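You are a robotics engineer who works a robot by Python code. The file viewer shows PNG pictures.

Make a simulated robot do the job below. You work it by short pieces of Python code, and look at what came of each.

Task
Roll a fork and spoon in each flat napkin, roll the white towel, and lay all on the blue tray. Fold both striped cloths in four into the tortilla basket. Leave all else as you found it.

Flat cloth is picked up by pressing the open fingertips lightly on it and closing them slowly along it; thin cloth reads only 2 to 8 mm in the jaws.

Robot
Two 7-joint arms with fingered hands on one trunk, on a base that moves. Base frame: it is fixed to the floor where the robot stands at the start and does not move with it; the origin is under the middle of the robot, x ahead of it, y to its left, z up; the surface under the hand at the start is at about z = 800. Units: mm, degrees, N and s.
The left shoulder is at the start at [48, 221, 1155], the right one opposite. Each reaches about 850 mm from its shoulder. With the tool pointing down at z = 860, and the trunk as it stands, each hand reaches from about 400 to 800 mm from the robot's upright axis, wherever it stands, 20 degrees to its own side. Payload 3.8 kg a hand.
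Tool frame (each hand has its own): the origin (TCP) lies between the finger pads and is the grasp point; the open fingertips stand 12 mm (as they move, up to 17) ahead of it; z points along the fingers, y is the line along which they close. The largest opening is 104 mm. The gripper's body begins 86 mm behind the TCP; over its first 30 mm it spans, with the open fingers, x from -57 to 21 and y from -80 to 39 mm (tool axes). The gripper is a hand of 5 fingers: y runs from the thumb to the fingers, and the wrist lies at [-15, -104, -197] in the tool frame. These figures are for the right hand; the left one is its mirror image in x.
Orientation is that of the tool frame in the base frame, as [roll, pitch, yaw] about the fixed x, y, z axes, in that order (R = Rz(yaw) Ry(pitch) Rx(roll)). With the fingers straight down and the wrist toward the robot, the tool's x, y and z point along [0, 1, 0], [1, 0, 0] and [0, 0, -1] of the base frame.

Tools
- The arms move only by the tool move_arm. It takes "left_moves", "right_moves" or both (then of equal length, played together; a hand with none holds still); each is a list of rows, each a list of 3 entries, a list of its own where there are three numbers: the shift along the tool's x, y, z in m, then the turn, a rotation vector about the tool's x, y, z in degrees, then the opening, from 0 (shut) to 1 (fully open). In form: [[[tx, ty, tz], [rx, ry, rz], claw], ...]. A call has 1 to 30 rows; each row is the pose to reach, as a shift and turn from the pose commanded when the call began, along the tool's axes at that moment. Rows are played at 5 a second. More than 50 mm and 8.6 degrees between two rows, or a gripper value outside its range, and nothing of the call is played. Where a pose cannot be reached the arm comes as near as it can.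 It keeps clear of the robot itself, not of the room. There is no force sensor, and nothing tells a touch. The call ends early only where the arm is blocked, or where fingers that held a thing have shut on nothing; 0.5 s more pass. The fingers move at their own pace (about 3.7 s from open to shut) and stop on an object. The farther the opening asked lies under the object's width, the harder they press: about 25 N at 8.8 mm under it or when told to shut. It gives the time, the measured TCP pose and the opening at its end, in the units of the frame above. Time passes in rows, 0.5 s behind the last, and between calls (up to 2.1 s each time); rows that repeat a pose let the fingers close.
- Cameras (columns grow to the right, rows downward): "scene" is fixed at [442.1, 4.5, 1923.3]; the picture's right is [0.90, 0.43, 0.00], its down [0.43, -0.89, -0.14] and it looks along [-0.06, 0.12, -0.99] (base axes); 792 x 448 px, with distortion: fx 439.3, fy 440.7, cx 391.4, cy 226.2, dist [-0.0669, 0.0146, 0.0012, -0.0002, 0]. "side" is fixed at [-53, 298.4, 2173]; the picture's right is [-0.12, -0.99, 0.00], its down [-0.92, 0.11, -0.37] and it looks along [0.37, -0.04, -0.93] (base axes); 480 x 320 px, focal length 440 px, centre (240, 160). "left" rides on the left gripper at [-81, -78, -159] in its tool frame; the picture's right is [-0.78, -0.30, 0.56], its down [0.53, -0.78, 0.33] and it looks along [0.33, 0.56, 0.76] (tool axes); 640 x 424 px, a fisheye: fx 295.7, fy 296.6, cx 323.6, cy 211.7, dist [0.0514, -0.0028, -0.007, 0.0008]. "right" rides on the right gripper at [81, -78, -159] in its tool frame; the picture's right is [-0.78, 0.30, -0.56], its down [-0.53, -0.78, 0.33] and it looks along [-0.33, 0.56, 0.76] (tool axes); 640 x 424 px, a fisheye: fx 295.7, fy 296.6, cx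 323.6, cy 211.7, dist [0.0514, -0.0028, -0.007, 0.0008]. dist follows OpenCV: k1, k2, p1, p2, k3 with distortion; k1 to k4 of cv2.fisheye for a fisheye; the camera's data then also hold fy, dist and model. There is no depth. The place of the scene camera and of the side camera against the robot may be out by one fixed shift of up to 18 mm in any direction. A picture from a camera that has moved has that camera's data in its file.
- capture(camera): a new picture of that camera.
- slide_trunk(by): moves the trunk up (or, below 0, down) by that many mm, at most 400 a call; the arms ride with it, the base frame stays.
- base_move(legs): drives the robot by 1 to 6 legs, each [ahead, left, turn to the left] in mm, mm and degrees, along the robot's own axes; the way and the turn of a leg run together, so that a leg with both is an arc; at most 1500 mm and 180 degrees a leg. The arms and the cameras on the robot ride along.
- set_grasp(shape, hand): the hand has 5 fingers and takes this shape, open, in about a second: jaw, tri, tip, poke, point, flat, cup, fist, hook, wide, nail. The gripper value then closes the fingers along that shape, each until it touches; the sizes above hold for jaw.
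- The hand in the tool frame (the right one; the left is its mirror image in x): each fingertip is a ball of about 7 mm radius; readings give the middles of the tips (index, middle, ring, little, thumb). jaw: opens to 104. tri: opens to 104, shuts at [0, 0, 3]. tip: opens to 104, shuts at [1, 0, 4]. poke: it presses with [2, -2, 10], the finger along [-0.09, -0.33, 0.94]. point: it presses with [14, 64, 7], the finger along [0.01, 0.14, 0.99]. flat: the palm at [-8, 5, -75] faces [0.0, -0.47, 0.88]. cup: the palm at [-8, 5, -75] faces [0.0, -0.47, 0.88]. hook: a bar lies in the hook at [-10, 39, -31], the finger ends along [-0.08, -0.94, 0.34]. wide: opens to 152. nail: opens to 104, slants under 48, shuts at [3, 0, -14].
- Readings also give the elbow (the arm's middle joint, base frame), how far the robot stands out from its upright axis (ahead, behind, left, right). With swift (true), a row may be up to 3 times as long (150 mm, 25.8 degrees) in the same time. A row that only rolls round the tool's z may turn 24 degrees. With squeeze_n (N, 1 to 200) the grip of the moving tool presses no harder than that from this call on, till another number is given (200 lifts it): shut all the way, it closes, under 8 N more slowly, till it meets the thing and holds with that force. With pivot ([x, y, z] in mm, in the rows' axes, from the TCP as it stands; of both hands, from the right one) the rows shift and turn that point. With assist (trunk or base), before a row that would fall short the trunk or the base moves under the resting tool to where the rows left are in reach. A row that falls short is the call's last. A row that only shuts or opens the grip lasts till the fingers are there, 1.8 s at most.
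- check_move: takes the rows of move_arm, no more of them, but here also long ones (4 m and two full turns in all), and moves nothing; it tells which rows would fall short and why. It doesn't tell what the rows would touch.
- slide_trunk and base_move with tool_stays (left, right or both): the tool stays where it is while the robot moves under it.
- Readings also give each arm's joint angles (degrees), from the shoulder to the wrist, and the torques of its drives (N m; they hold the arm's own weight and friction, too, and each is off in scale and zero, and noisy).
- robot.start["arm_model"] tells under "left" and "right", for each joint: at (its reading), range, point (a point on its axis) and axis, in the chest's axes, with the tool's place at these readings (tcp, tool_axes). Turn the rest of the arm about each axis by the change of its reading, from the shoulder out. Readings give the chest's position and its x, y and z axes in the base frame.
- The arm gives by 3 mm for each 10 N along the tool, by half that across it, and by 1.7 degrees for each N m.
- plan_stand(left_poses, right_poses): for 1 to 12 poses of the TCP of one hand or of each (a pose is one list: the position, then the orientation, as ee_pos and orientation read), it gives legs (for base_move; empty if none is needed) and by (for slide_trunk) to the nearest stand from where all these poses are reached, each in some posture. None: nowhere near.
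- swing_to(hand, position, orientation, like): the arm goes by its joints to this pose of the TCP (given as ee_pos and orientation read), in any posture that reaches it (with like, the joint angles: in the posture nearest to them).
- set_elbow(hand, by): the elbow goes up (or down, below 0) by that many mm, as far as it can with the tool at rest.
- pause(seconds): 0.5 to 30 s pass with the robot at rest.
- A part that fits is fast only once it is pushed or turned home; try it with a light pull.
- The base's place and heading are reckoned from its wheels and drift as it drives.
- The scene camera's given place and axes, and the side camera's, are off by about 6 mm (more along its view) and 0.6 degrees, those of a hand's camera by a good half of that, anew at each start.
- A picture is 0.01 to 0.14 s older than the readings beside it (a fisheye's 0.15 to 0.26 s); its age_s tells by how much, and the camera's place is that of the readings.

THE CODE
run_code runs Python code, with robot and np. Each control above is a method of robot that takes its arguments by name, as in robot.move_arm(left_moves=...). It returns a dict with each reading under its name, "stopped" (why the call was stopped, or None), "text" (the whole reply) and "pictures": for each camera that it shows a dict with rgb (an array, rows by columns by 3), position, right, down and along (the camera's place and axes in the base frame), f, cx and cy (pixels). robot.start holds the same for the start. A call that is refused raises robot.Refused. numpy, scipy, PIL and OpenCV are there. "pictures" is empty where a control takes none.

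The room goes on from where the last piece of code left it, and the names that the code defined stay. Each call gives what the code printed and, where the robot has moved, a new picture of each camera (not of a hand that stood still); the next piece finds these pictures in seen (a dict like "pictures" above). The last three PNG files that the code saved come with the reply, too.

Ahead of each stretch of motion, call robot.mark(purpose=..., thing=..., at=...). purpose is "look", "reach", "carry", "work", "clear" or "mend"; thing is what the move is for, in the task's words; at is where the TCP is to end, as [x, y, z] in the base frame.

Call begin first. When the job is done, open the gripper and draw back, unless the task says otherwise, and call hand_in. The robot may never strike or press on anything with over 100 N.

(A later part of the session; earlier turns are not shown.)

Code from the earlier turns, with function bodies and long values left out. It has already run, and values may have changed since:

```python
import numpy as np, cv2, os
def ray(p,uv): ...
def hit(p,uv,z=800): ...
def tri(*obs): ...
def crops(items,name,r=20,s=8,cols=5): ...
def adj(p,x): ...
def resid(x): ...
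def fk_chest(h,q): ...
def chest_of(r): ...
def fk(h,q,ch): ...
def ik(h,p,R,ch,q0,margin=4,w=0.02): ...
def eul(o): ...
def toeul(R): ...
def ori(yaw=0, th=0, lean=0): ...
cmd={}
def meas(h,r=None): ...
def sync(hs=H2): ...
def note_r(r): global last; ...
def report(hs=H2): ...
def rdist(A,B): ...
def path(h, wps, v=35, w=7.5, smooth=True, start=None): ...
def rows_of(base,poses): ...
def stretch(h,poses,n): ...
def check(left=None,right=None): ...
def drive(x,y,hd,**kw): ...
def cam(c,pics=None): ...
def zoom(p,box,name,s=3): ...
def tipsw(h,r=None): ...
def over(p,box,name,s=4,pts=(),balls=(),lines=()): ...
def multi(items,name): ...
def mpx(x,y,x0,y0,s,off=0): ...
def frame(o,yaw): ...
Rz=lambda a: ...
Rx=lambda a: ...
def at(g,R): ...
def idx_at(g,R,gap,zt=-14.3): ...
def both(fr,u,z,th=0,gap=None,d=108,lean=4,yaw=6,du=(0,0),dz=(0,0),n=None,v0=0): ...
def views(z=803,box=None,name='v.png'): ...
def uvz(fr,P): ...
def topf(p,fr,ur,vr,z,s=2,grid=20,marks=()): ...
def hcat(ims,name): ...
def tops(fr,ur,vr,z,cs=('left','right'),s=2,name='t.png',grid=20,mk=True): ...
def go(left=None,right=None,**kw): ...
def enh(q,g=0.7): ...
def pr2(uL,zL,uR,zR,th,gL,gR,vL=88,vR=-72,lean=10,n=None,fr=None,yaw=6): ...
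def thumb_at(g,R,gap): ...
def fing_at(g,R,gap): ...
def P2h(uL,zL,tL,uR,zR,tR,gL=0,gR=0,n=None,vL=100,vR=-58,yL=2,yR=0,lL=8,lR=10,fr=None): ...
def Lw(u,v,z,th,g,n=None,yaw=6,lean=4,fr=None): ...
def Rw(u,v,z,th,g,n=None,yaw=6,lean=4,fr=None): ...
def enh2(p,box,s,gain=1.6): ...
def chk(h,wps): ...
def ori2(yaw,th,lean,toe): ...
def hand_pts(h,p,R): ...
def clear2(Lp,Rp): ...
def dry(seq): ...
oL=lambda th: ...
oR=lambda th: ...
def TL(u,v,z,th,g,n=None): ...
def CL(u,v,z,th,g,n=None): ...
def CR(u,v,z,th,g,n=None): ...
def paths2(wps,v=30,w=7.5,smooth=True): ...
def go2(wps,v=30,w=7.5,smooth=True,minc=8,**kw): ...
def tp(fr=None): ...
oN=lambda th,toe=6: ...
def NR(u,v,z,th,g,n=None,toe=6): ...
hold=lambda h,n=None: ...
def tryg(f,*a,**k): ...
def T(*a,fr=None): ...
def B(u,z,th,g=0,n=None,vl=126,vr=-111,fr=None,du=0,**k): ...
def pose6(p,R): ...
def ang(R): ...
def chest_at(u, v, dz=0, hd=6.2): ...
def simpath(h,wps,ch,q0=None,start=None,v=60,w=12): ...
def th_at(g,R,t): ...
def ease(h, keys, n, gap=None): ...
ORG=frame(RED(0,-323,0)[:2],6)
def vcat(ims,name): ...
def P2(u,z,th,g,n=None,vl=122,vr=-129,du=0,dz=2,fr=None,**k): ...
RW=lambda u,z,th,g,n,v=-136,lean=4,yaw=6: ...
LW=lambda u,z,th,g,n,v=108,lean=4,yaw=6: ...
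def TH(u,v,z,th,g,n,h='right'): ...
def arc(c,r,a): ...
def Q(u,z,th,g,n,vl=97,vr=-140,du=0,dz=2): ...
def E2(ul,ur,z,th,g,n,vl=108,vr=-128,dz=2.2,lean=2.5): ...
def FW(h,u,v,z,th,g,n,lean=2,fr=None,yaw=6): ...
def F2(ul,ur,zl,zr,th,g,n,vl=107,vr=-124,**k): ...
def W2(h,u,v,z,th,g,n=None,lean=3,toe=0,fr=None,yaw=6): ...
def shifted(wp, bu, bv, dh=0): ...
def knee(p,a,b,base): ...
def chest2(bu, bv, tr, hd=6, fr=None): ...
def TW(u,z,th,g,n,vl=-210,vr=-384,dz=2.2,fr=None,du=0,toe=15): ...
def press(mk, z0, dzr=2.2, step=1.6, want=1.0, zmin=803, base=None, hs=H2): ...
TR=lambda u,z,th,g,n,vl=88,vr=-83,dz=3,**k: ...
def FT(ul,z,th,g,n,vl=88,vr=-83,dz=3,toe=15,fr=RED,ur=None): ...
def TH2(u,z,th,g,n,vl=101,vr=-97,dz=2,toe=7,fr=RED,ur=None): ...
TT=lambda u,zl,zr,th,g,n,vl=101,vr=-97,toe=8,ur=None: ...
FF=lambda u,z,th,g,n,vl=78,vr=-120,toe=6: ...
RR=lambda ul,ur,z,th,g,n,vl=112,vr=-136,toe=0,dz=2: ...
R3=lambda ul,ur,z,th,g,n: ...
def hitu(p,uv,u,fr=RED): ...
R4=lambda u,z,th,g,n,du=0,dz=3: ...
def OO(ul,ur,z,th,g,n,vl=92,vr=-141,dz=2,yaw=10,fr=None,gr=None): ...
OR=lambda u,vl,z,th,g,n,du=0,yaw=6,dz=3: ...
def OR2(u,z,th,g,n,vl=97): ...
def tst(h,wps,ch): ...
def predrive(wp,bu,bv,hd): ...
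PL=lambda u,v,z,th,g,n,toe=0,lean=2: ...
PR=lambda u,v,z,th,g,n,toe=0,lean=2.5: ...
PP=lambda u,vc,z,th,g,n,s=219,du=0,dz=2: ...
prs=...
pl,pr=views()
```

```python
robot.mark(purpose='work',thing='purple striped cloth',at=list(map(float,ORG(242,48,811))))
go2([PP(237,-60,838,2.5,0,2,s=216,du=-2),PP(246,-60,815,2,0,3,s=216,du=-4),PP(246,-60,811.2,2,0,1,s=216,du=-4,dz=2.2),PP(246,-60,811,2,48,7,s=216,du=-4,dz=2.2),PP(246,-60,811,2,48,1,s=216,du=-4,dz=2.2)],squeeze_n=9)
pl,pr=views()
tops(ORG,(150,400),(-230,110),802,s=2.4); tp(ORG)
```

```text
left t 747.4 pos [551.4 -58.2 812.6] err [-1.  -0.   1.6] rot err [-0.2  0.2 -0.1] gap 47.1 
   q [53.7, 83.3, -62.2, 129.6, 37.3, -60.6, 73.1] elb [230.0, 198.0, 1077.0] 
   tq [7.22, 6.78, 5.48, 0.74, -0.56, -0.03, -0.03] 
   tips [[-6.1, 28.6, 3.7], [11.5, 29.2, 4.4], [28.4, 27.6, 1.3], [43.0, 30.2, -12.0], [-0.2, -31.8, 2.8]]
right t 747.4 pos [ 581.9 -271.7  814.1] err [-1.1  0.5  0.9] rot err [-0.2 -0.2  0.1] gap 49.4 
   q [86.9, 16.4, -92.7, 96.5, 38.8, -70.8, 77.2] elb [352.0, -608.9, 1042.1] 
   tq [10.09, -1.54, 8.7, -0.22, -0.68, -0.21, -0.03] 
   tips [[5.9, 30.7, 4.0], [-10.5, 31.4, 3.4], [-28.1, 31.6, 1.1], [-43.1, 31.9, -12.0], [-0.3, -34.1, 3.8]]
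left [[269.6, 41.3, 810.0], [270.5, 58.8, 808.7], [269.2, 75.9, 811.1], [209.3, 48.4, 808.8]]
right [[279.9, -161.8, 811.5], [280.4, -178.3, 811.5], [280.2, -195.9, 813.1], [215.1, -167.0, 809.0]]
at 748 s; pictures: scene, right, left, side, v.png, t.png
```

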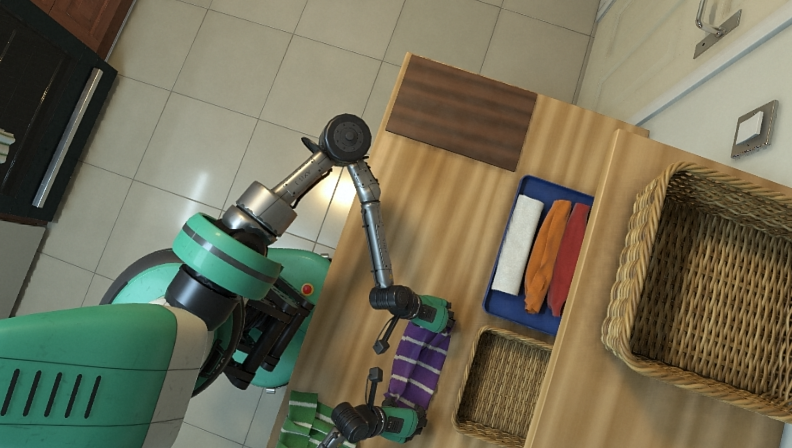

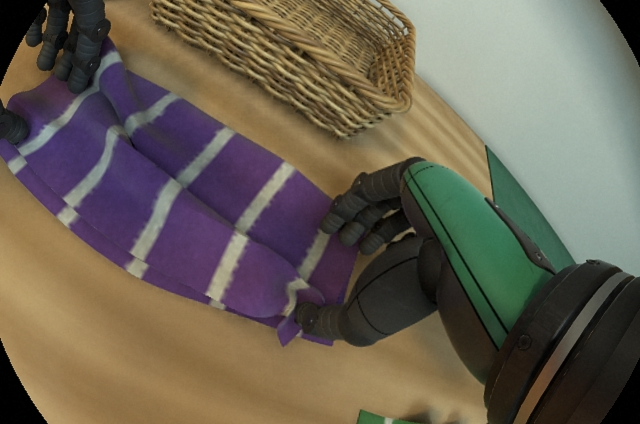

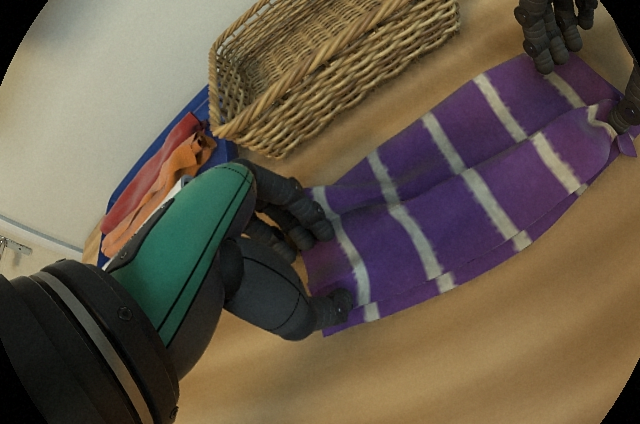

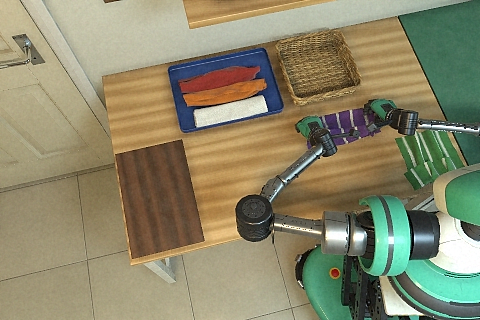

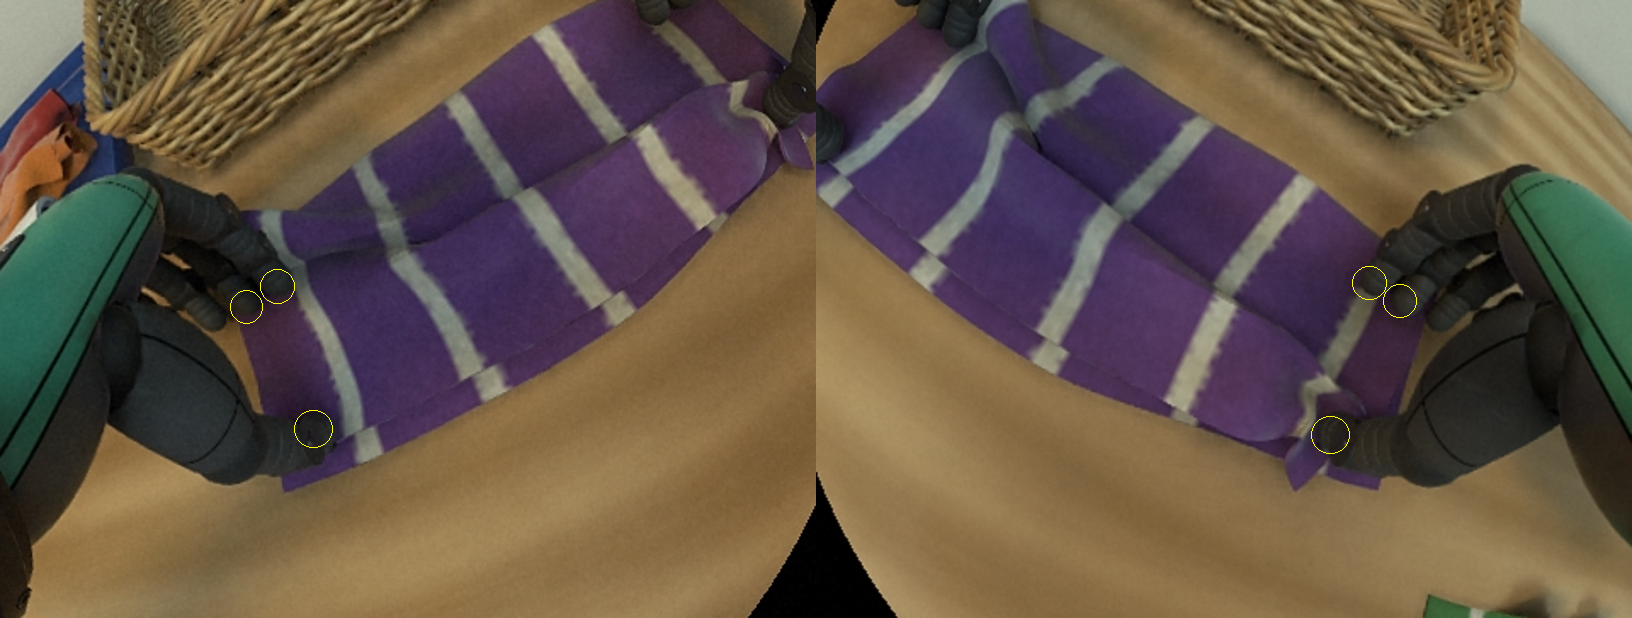

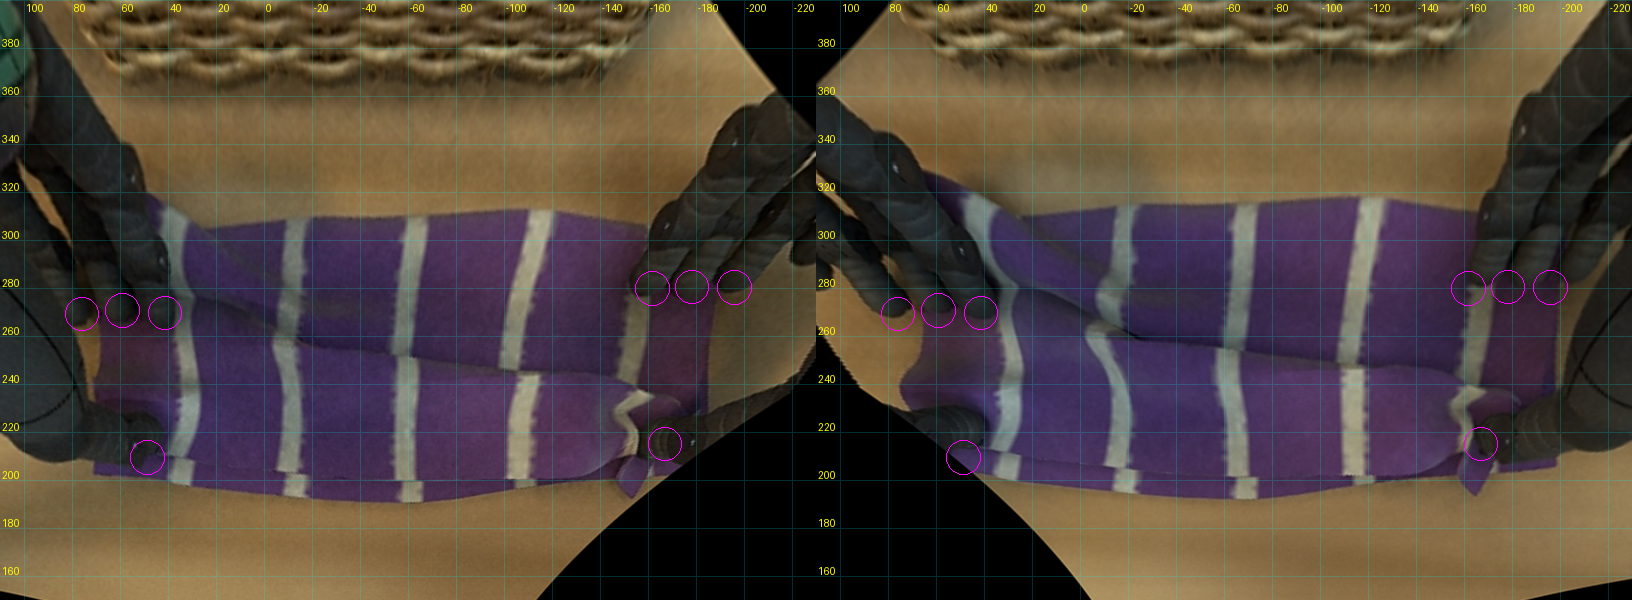

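```python
hcat([enh2(pr,(220,230,370,360),6),enh2(pl,(520,60,640,190),6)],'e.png')
hcat([enh2(pl,(270,150,460,345),4.2),enh2(pr,(0,20,200,215),4.2)],'f.png')
```

```text
at 748 s; pictures: e.png, f.png
```

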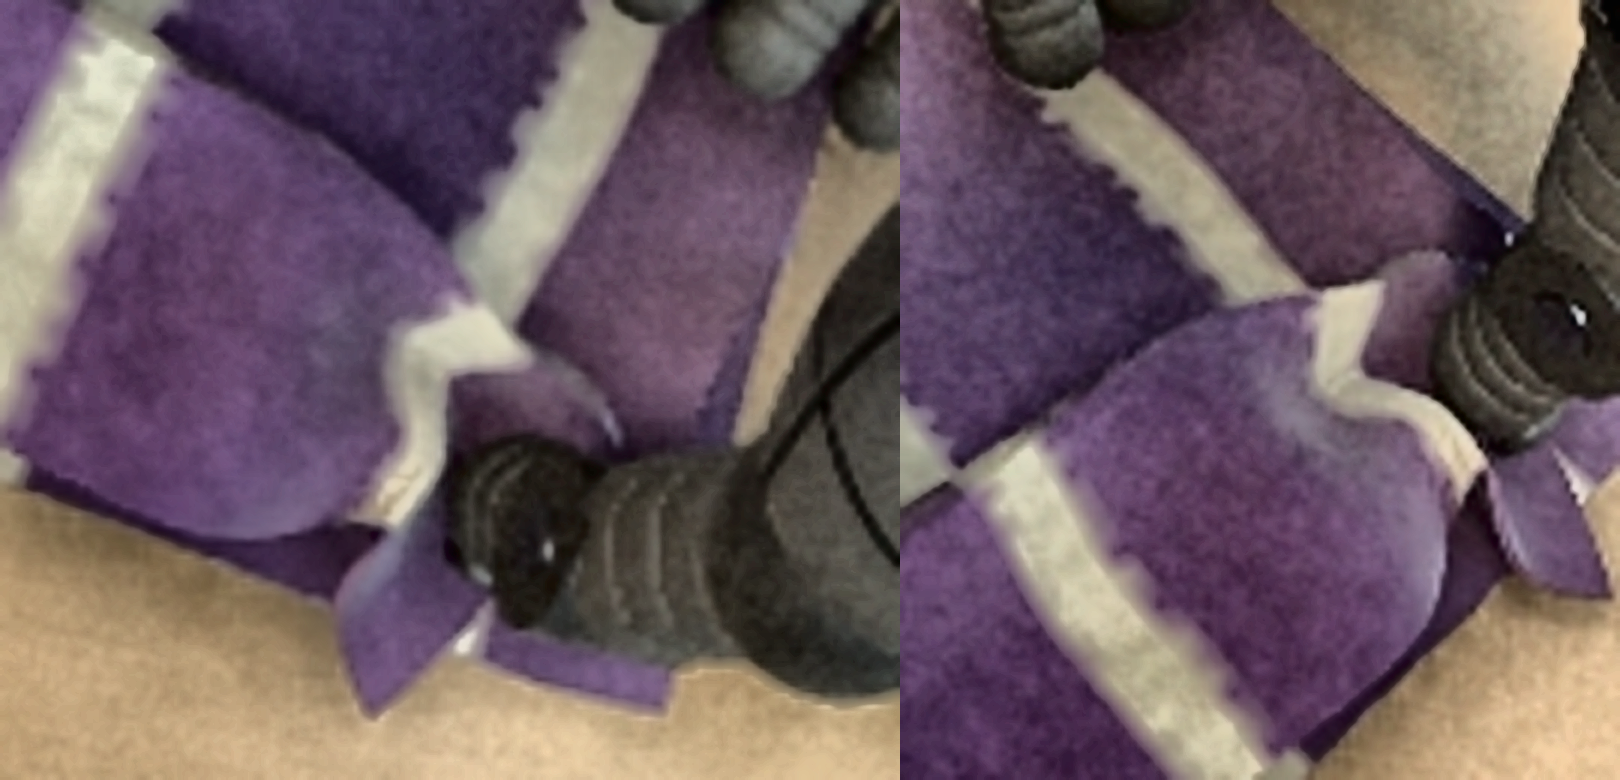

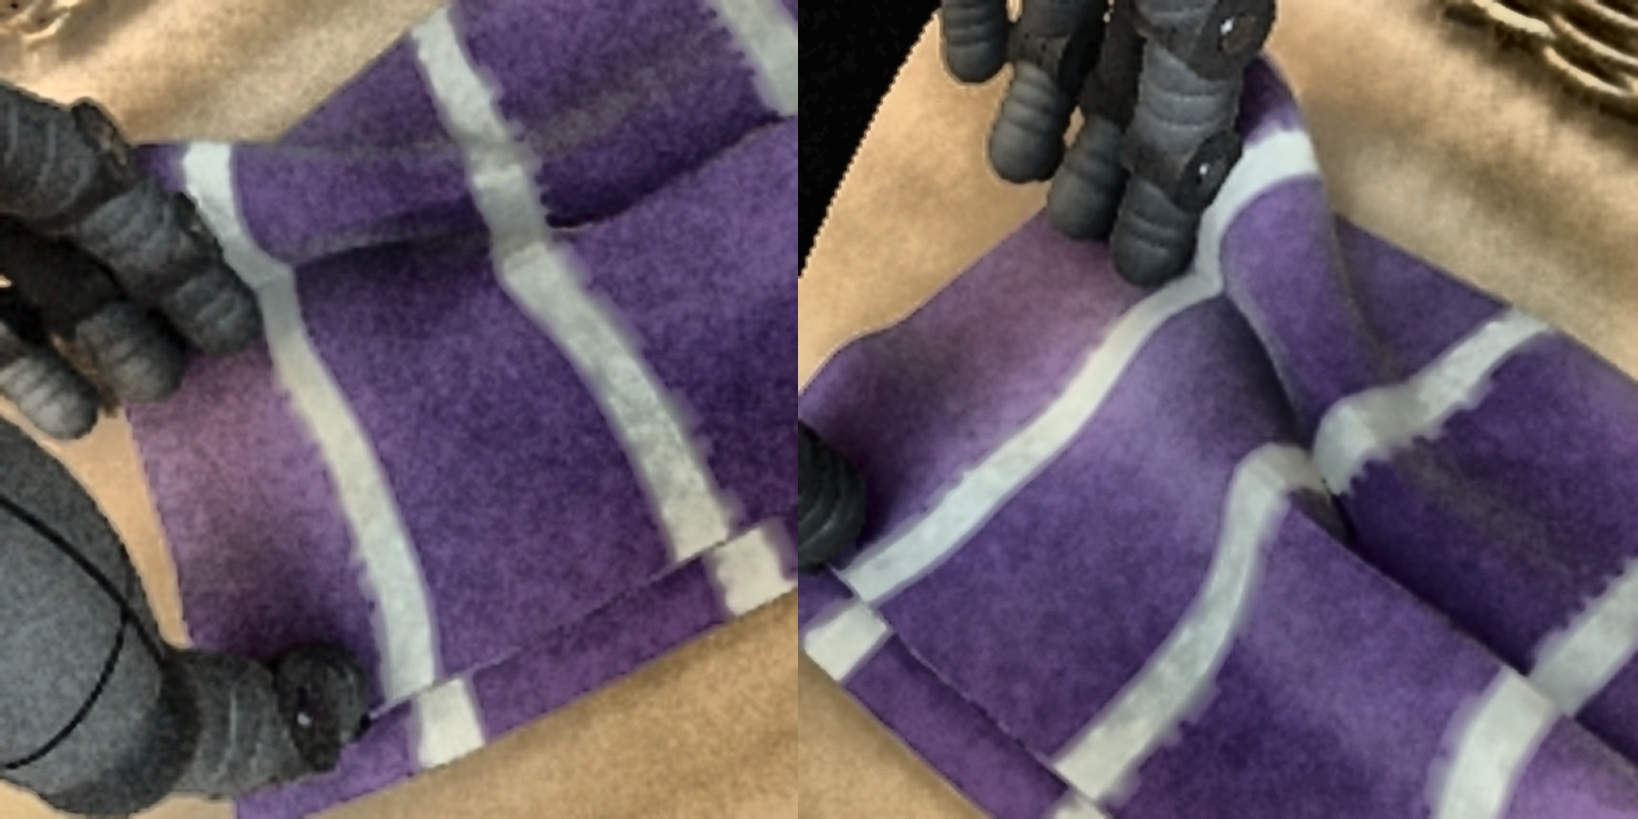

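```python
def TW(h,u,v,z,th,g,n,toe=0,lean=None):
    s=1 if h=='left' else -1; ln=(2 if h=='left' else 2.5) if lean is None else lean
    R=ori2(5,th,s*ln,-s*toe); return (thumb_at(ORG(u,v,z),R,g),R,g,n)
def GW(h,u,v,z,th,g,n,toe=0,lean=None):
    s=1 if h=='left' else -1; ln=(2 if h=='left' else 2.5) if lean is None else lean
    R=ori2(5,th,s*ln,-s*toe); return (fing_at(ORG(u,v,z),R,g),R,g,n)
def thumbc(h): p,R,g=cmd[h]; return uvz(ORG,p+R@np.array([0,-(g/2+7),3.])).round(1)
def fingc(h): p,R,g=cmd[h]; return uvz(ORG,p+R@np.array([0,(g/2+7),4.])).round(1)
tl=thumbc('left'); print(tl,fingc('left'),thumbc('right'),fingc('right'))
robot.mark(purpose='work',thing='purple striped cloth',at=list(map(float,ORG(265,48,811))))
go2([[TW('left',tl[0],tl[1],tl[2],1.7,68,4),PR(250,-168,828,2,48,4)],[TW('left',tl[0],tl[1],tl[2],1.4,94,5),PR(250,-168,835,2,48,5)]],squeeze_n=9)
pl,pr=views()
tops(ORG,(150,400),(-230,110),802,s=2.4); tp(ORG)
```

```text
[211.1  48.4 806.9] [273.1  47.3 808.1] [ 219.1 -167.3  809.1] [ 281.1 -168.4  810.3]
left t 750.2 pos [574.7 -55.5 811. ] err [-0.6  0.7 -0.2] rot err [-0.2 -0.1 -0. ] gap 101.8 
   q [54.7, 80.1, -61.4, 124.8, 39.1, -60.6, 69.7] elb [241.0, 192.9, 1066.9] 
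   tq [9.12, 6.32, 7.22, 1.34, -0.72, 0.25, 0.02] 
   tips [[-6.0, 56.4, 3.8], [10.8, 58.1, 3.9], [28.0, 53.5, -0.6], [43.9, 53.5, -16.8], [-0.1, -57.9, 2.0]]
right t 750.2 pos [ 582.5 -271.6  834.6] err [-0.5  0.6 -0.4] rot err [-0.2 -0.2  0.1] gap 47.9 
   q [88.3, 16.7, -90.9, 97.8, 40.6, -72.7, 76.1] elb [352.9, -611.1, 1050.0] 
   tq [11.26, -1.94, 10.43, -0.32, -0.79, -0.08, 0.0] 
   tips [[5.9, 30.7, 4.0], [-10.5, 31.4, 3.4], [-28.1, 31.6, 1.1], [-43.1, 31.9, -12.0], [-0.7, -31.5, 3.7]]
left [[320.8, 41.2, 808.9], [322.8, 57.9, 808.2], [318.4, 75.4, 811.9], [206.6, 49.2, 807.5]]
right [[280.5, -161.8, 832.0], [281.0, -178.2, 832.0], [280.8, -195.9, 833.6], [218.3, -167.4, 829.7]]
at 751 s; pictures: scene, right, left, side, v.png, t.png
```

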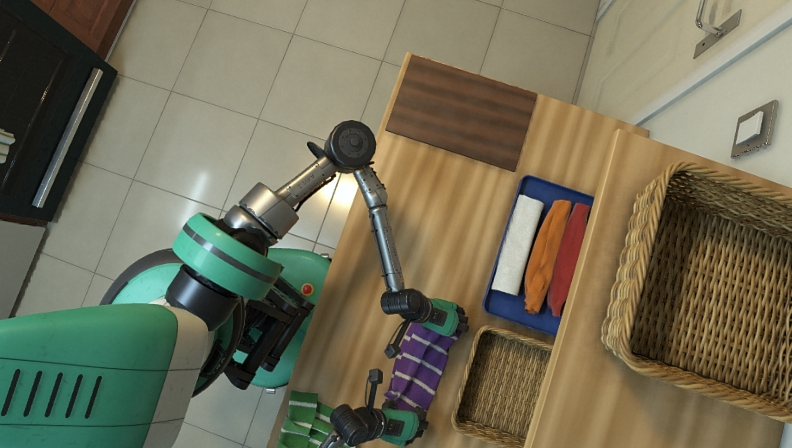

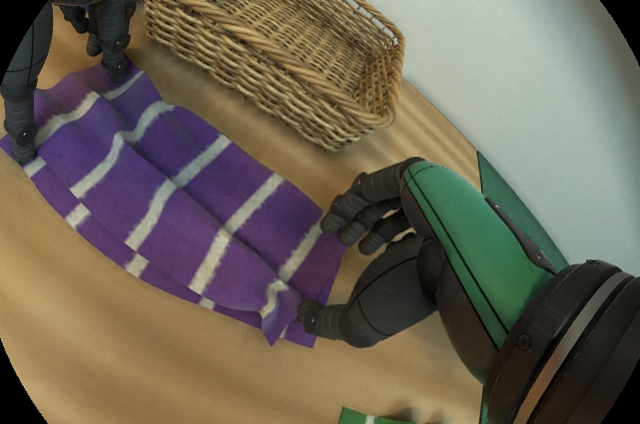

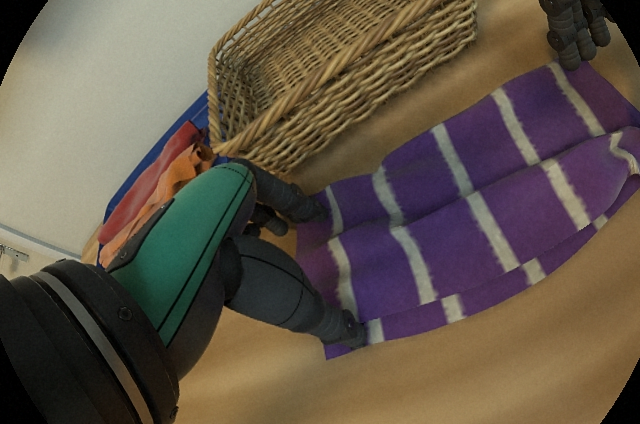

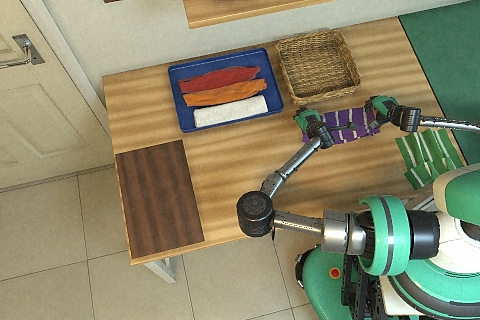

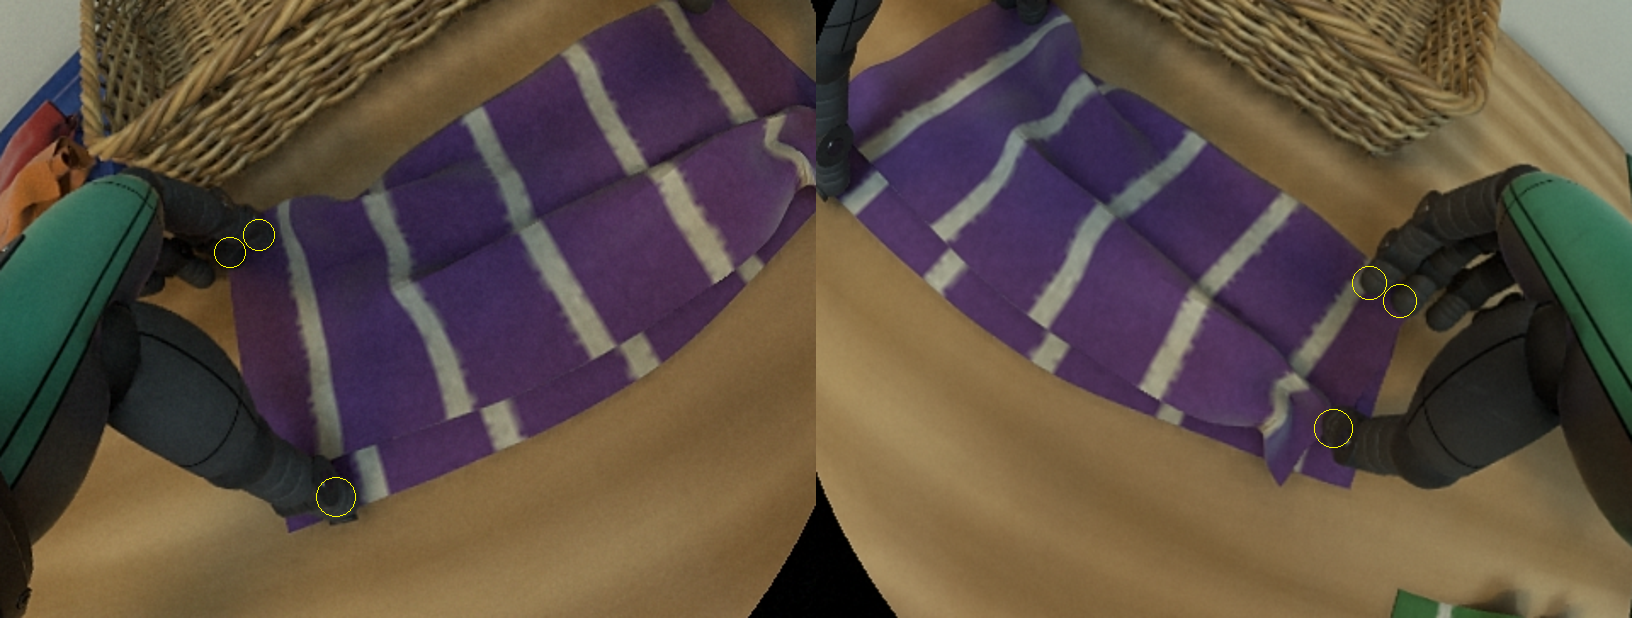

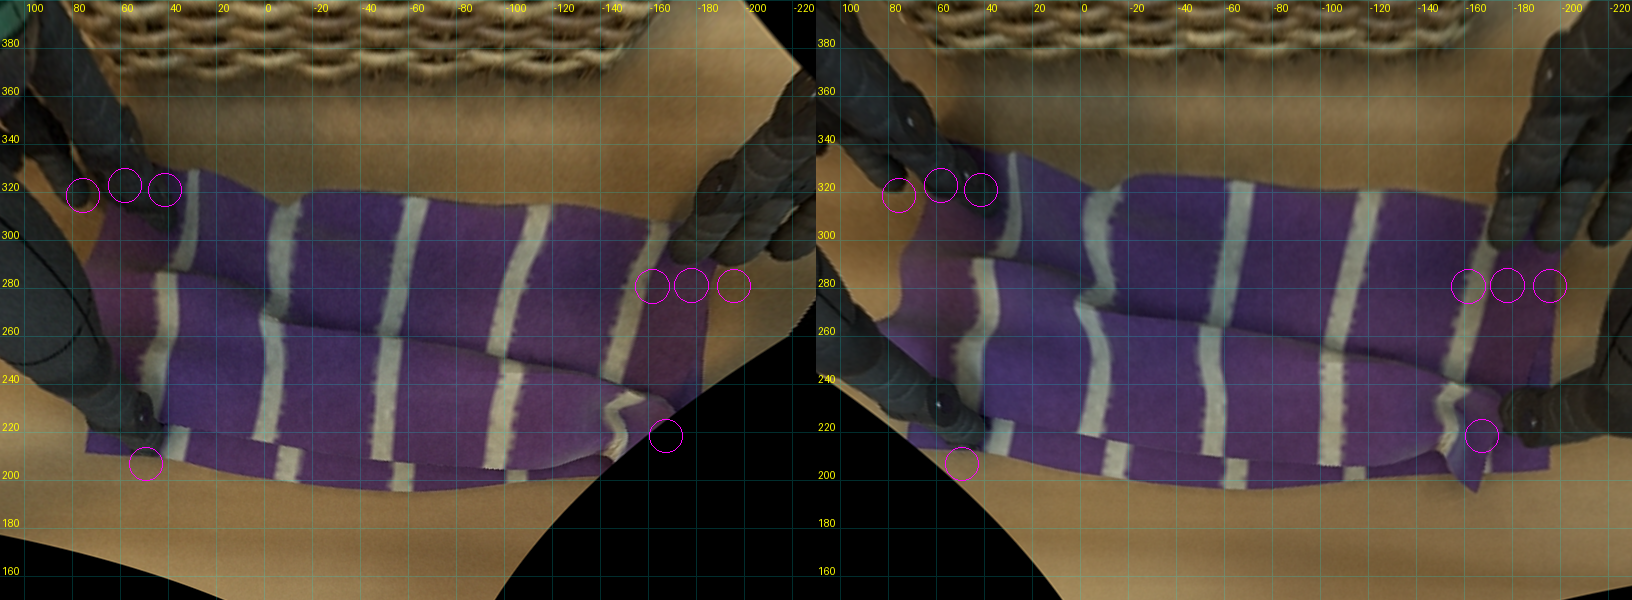

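```python
pl,pr=views()
tops(ORG,(150,400),(-230,110),802,s=2.4); tp(ORG)
hcat([enh2(pr,(220,230,370,360),6),enh2(pl,(520,60,640,190),6)],'e.png')
```

```text
left [[320.8, 41.2, 808.9], [322.8, 57.9, 808.2], [318.4, 75.4, 811.9], [206.6, 49.2, 807.5]]
right [[280.5, -161.8, 832.0], [281.0, -178.2, 832.0], [280.8, -195.9, 833.6], [218.3, -167.4, 829.7]]
at 751 s; pictures: v.png, t.png, e.png
```

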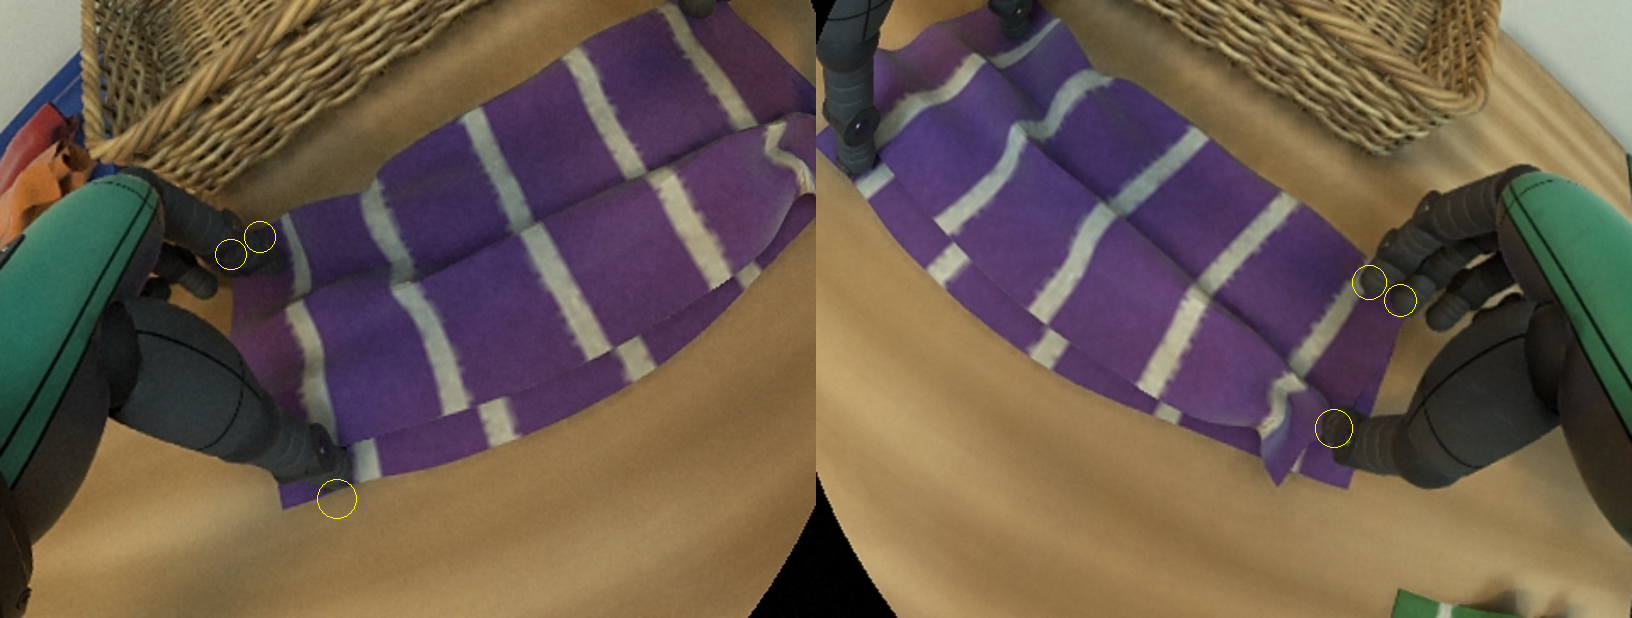

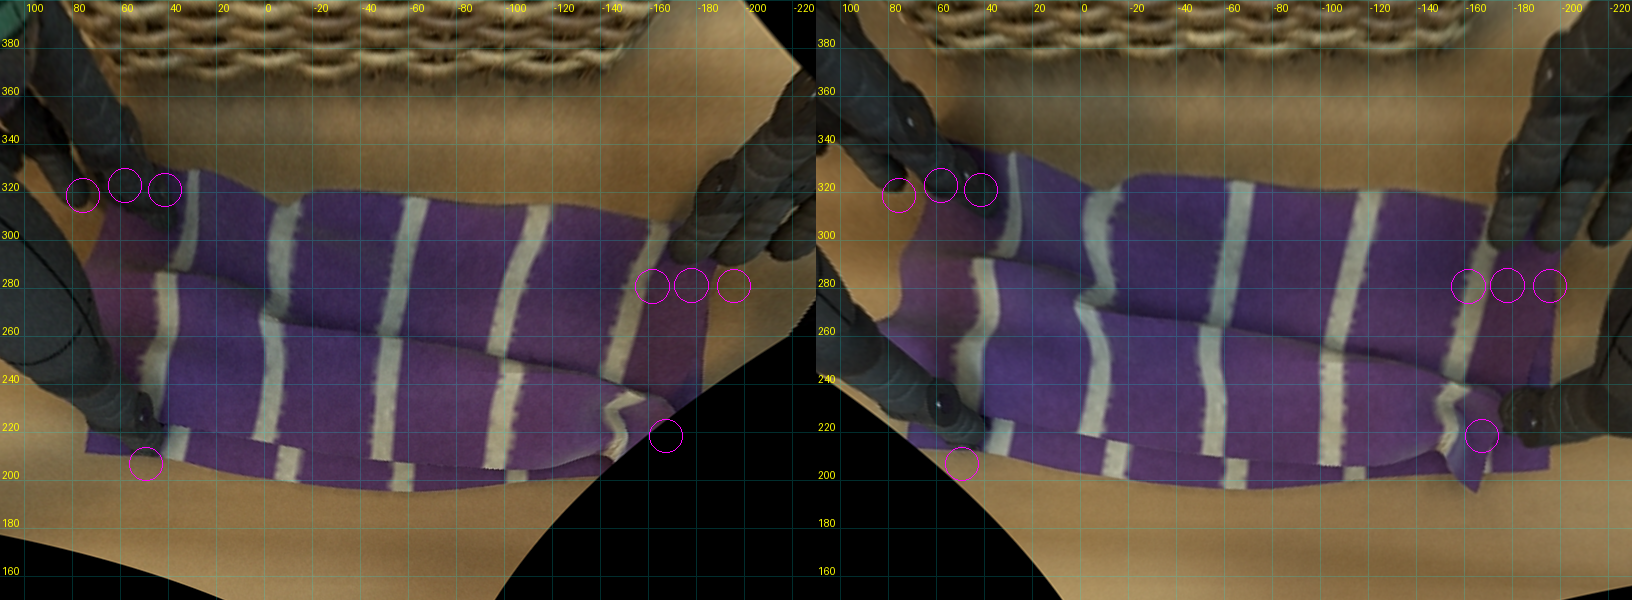

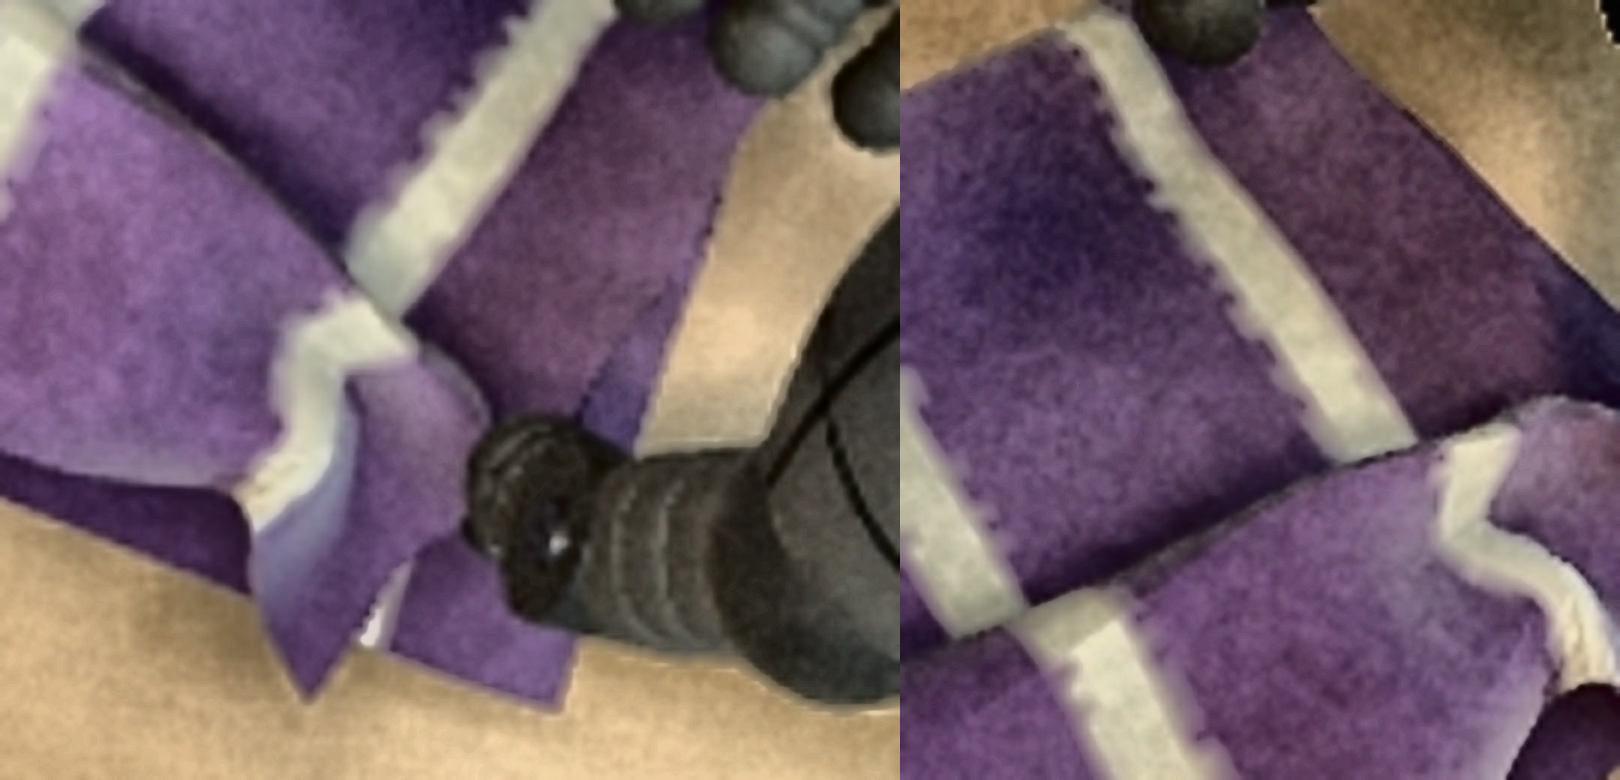

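```python
r=robot.capture(camera='left'); print({k:v for k,v in r.items() if k not in('pictures','text')}); print(r['text'][:1500])
```

```text
{'stopped': None, 'taken': ''}
taken
at 751 s; pictures: none, as the robot has not moved
```

```python
robot.mark(purpose='work',thing='purple striped cloth',at=list(map(float,ORG(232,-180,813))))
pL,RL,_=cmd['left']
Lw=lambda g,n:(pL,RL,g,n)
go2([[Lw(104,3),TW('right',213,-160,818,6,38,3,toe=6)],[Lw(104,2),TW('right',213,-160,809.3,6,38,2,toe=6)],[Lw(104,5),TW('right',208,-181,809.0,6,38,5,toe=6)]],squeeze_n=9)
pl,pr=views()
tops(ORG,(150,400),(-230,110),802,s=2.4); tp(ORG)
```

```text
left t 754.0 pos [575.  -55.5 810.9] err [-0.3  0.7 -0.3] rot err [-0.2 -0.1 -0. ] gap 96.9 
   q [54.6, 79.9, -61.4, 124.6, 39.0, -60.5, 69.7] elb [241.0, 192.9, 1066.9] 
   tq [9.08, 6.46, 7.31, 1.13, -0.67, 0.17, -0.04] 
   tips [[-5.7, 59.2, 3.8], [11.6, 58.5, 3.5], [27.8, 60.0, -0.1], [42.4, 55.8, -19.2], [-0.8, -60.3, 1.1]]
right t 754.0 pos [ 566.9 -284.2  816. ] err [-0.7  0.5  1.3] rot err [-0.1 -0.   0.2] gap 38.0 
   q [86.5, 22.4, -94.2, 104.5, 34.0, -67.1, 75.7] elb [340.0, -637.1, 1042.0] 
   tq [9.93, -0.95, 8.84, -0.58, -0.57, -0.28, -0.09] 
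   tips [[5.5, 25.6, 3.8], [-11.3, 26.3, 4.8], [-28.3, 27.5, 1.5], [-42.6, 28.0, -12.0], [-0.1, -28.1, 2.2]]
left [[323.9, 41.4, 808.9], [323.5, 58.7, 808.5], [325.2, 75.0, 811.5], [204.5, 48.6, 808.3]]
right [[258.0, -170.3, 815.1], [260.4, -187.0, 813.6], [262.8, -203.9, 816.5], [205.2, -180.8, 810.9]]
at 756 s; pictures: scene, right, side, v.png, t.png
```

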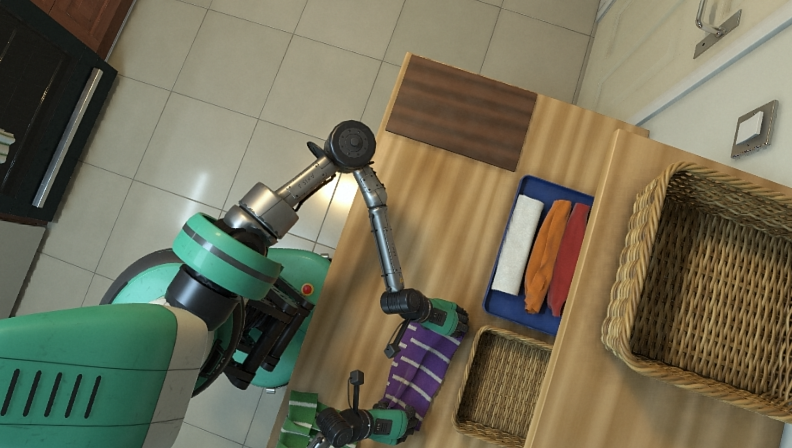

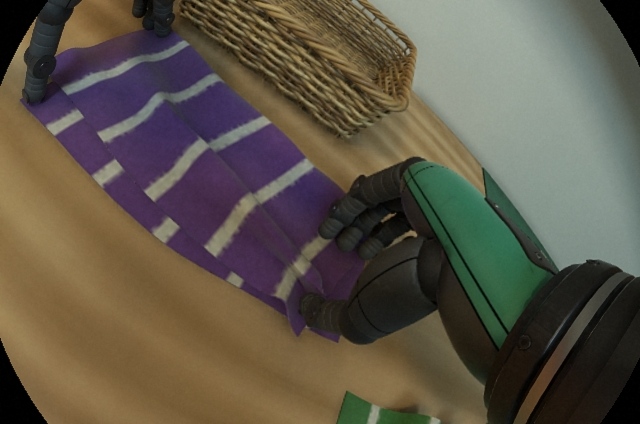

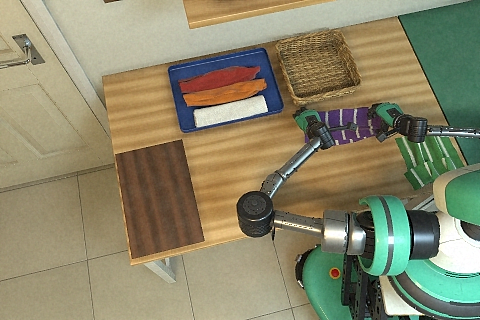

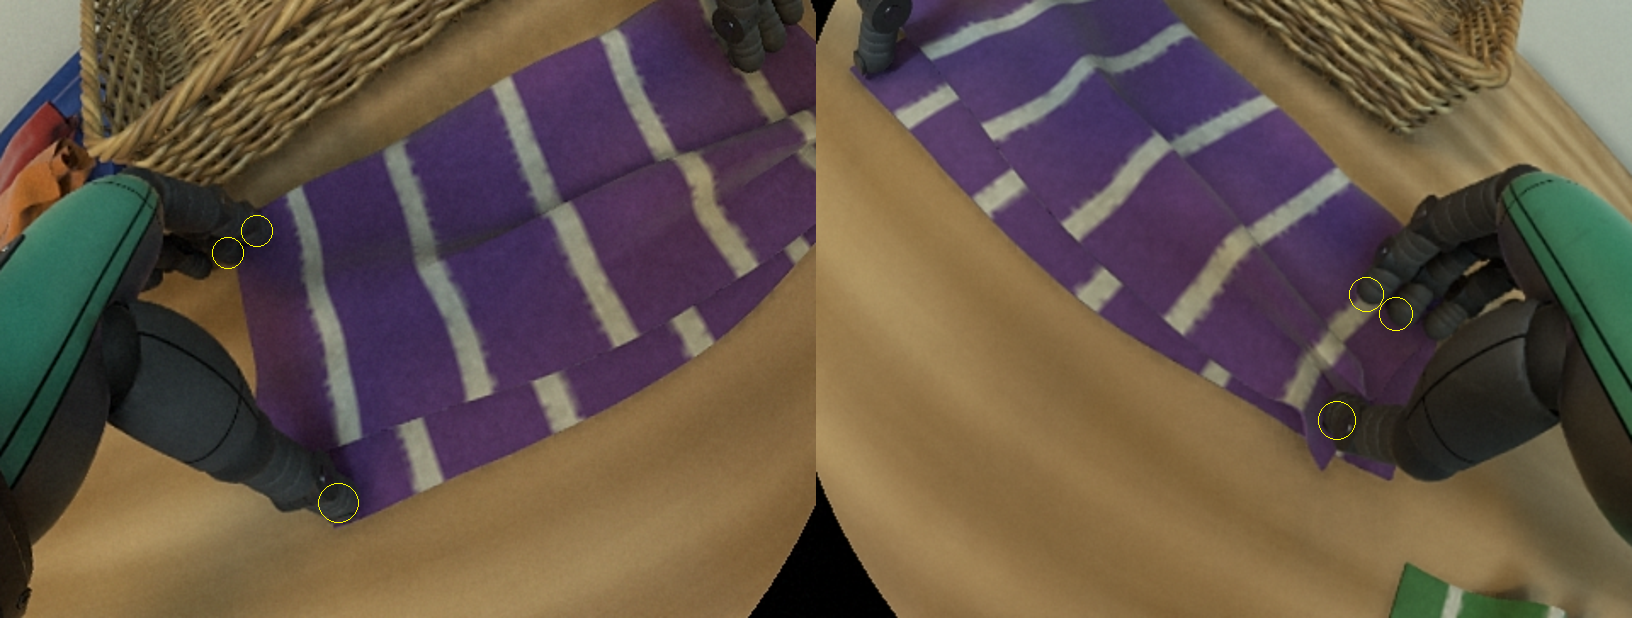

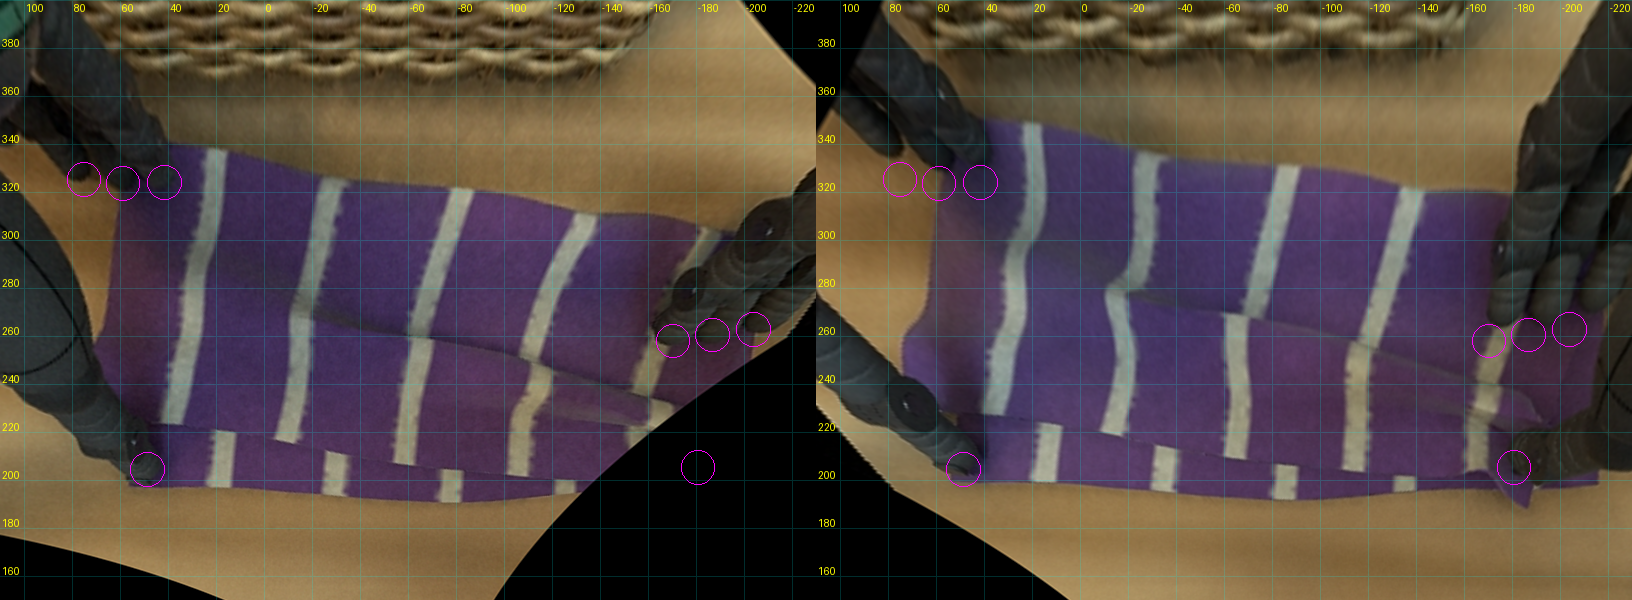

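```python
robot.mark(purpose='mend',thing='purple striped cloth',at=list(map(float,ORG(252,66,832))))
pL,RL,_=cmd['left']; pR,RR,_=cmd['right']
go2([[(pL+[0,0,14],RL,104,2),(pR+[0,0,12],RR,38,2)],[PL(254,66,834,2,40,10),PR(222,-180,834,2,38,10)]],squeeze_n=9)
pl,pr=views()
tops(ORG,(150,400),(-240,110),802,s=2.3); tp(ORG)
hcat([enh2(pl,(270,180,430,350),5),enh2(pr,(220,200,380,370),5)],'e.png')
```

```text
left t 759.1 pos [562.3 -38.6 833.6] err [-0.2  0.4 -0.4] rot err [-0.1 -0.  -0.1] gap 39.1 
   q [54.9, 86.2, -59.9, 128.4, 42.6, -59.0, 68.8] elb [220.9, 202.0, 1090.9] 
   tq [8.71, 7.13, 7.38, 0.83, -0.55, 0.15, -0.06] 
   tips [[-4.8, 27.0, 3.9], [11.2, 27.4, 4.0], [26.9, 27.9, -0.1], [43.0, 30.4, -12.2], [0.0, -28.5, 2.5]]
right t 759.1 pos [ 555.5 -287.2  833.8] err [-0.9 -0.2 -0.2] rot err [-0.2  0.1  0.2] gap 37.6 
   q [88.1, 21.3, -91.9, 105.3, 39.8, -74.4, 78.8] elb [344.8, -632.1, 1051.1] 
   tq [10.71, -1.2, 10.4, -0.17, -0.79, -0.1, -0.01] 
   tips [[5.5, 25.6, 3.8], [-11.3, 26.3, 4.8], [-28.3, 27.5, 1.5], [-42.6, 28.0, -12.0], [0.6, -27.1, 3.0]]
left [[280.9, 61.0, 830.8], [281.6, 77.0, 830.2], [282.3, 92.8, 833.7], [225.5, 66.9, 830.1]]
right [[246.9, -174.8, 831.1], [247.4, -191.5, 829.4], [248.3, -208.7, 832.1], [194.2, -179.0, 829.9]]
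at 759 s; pictures: scene, right, left, side, v.png, t.png, e.png
```

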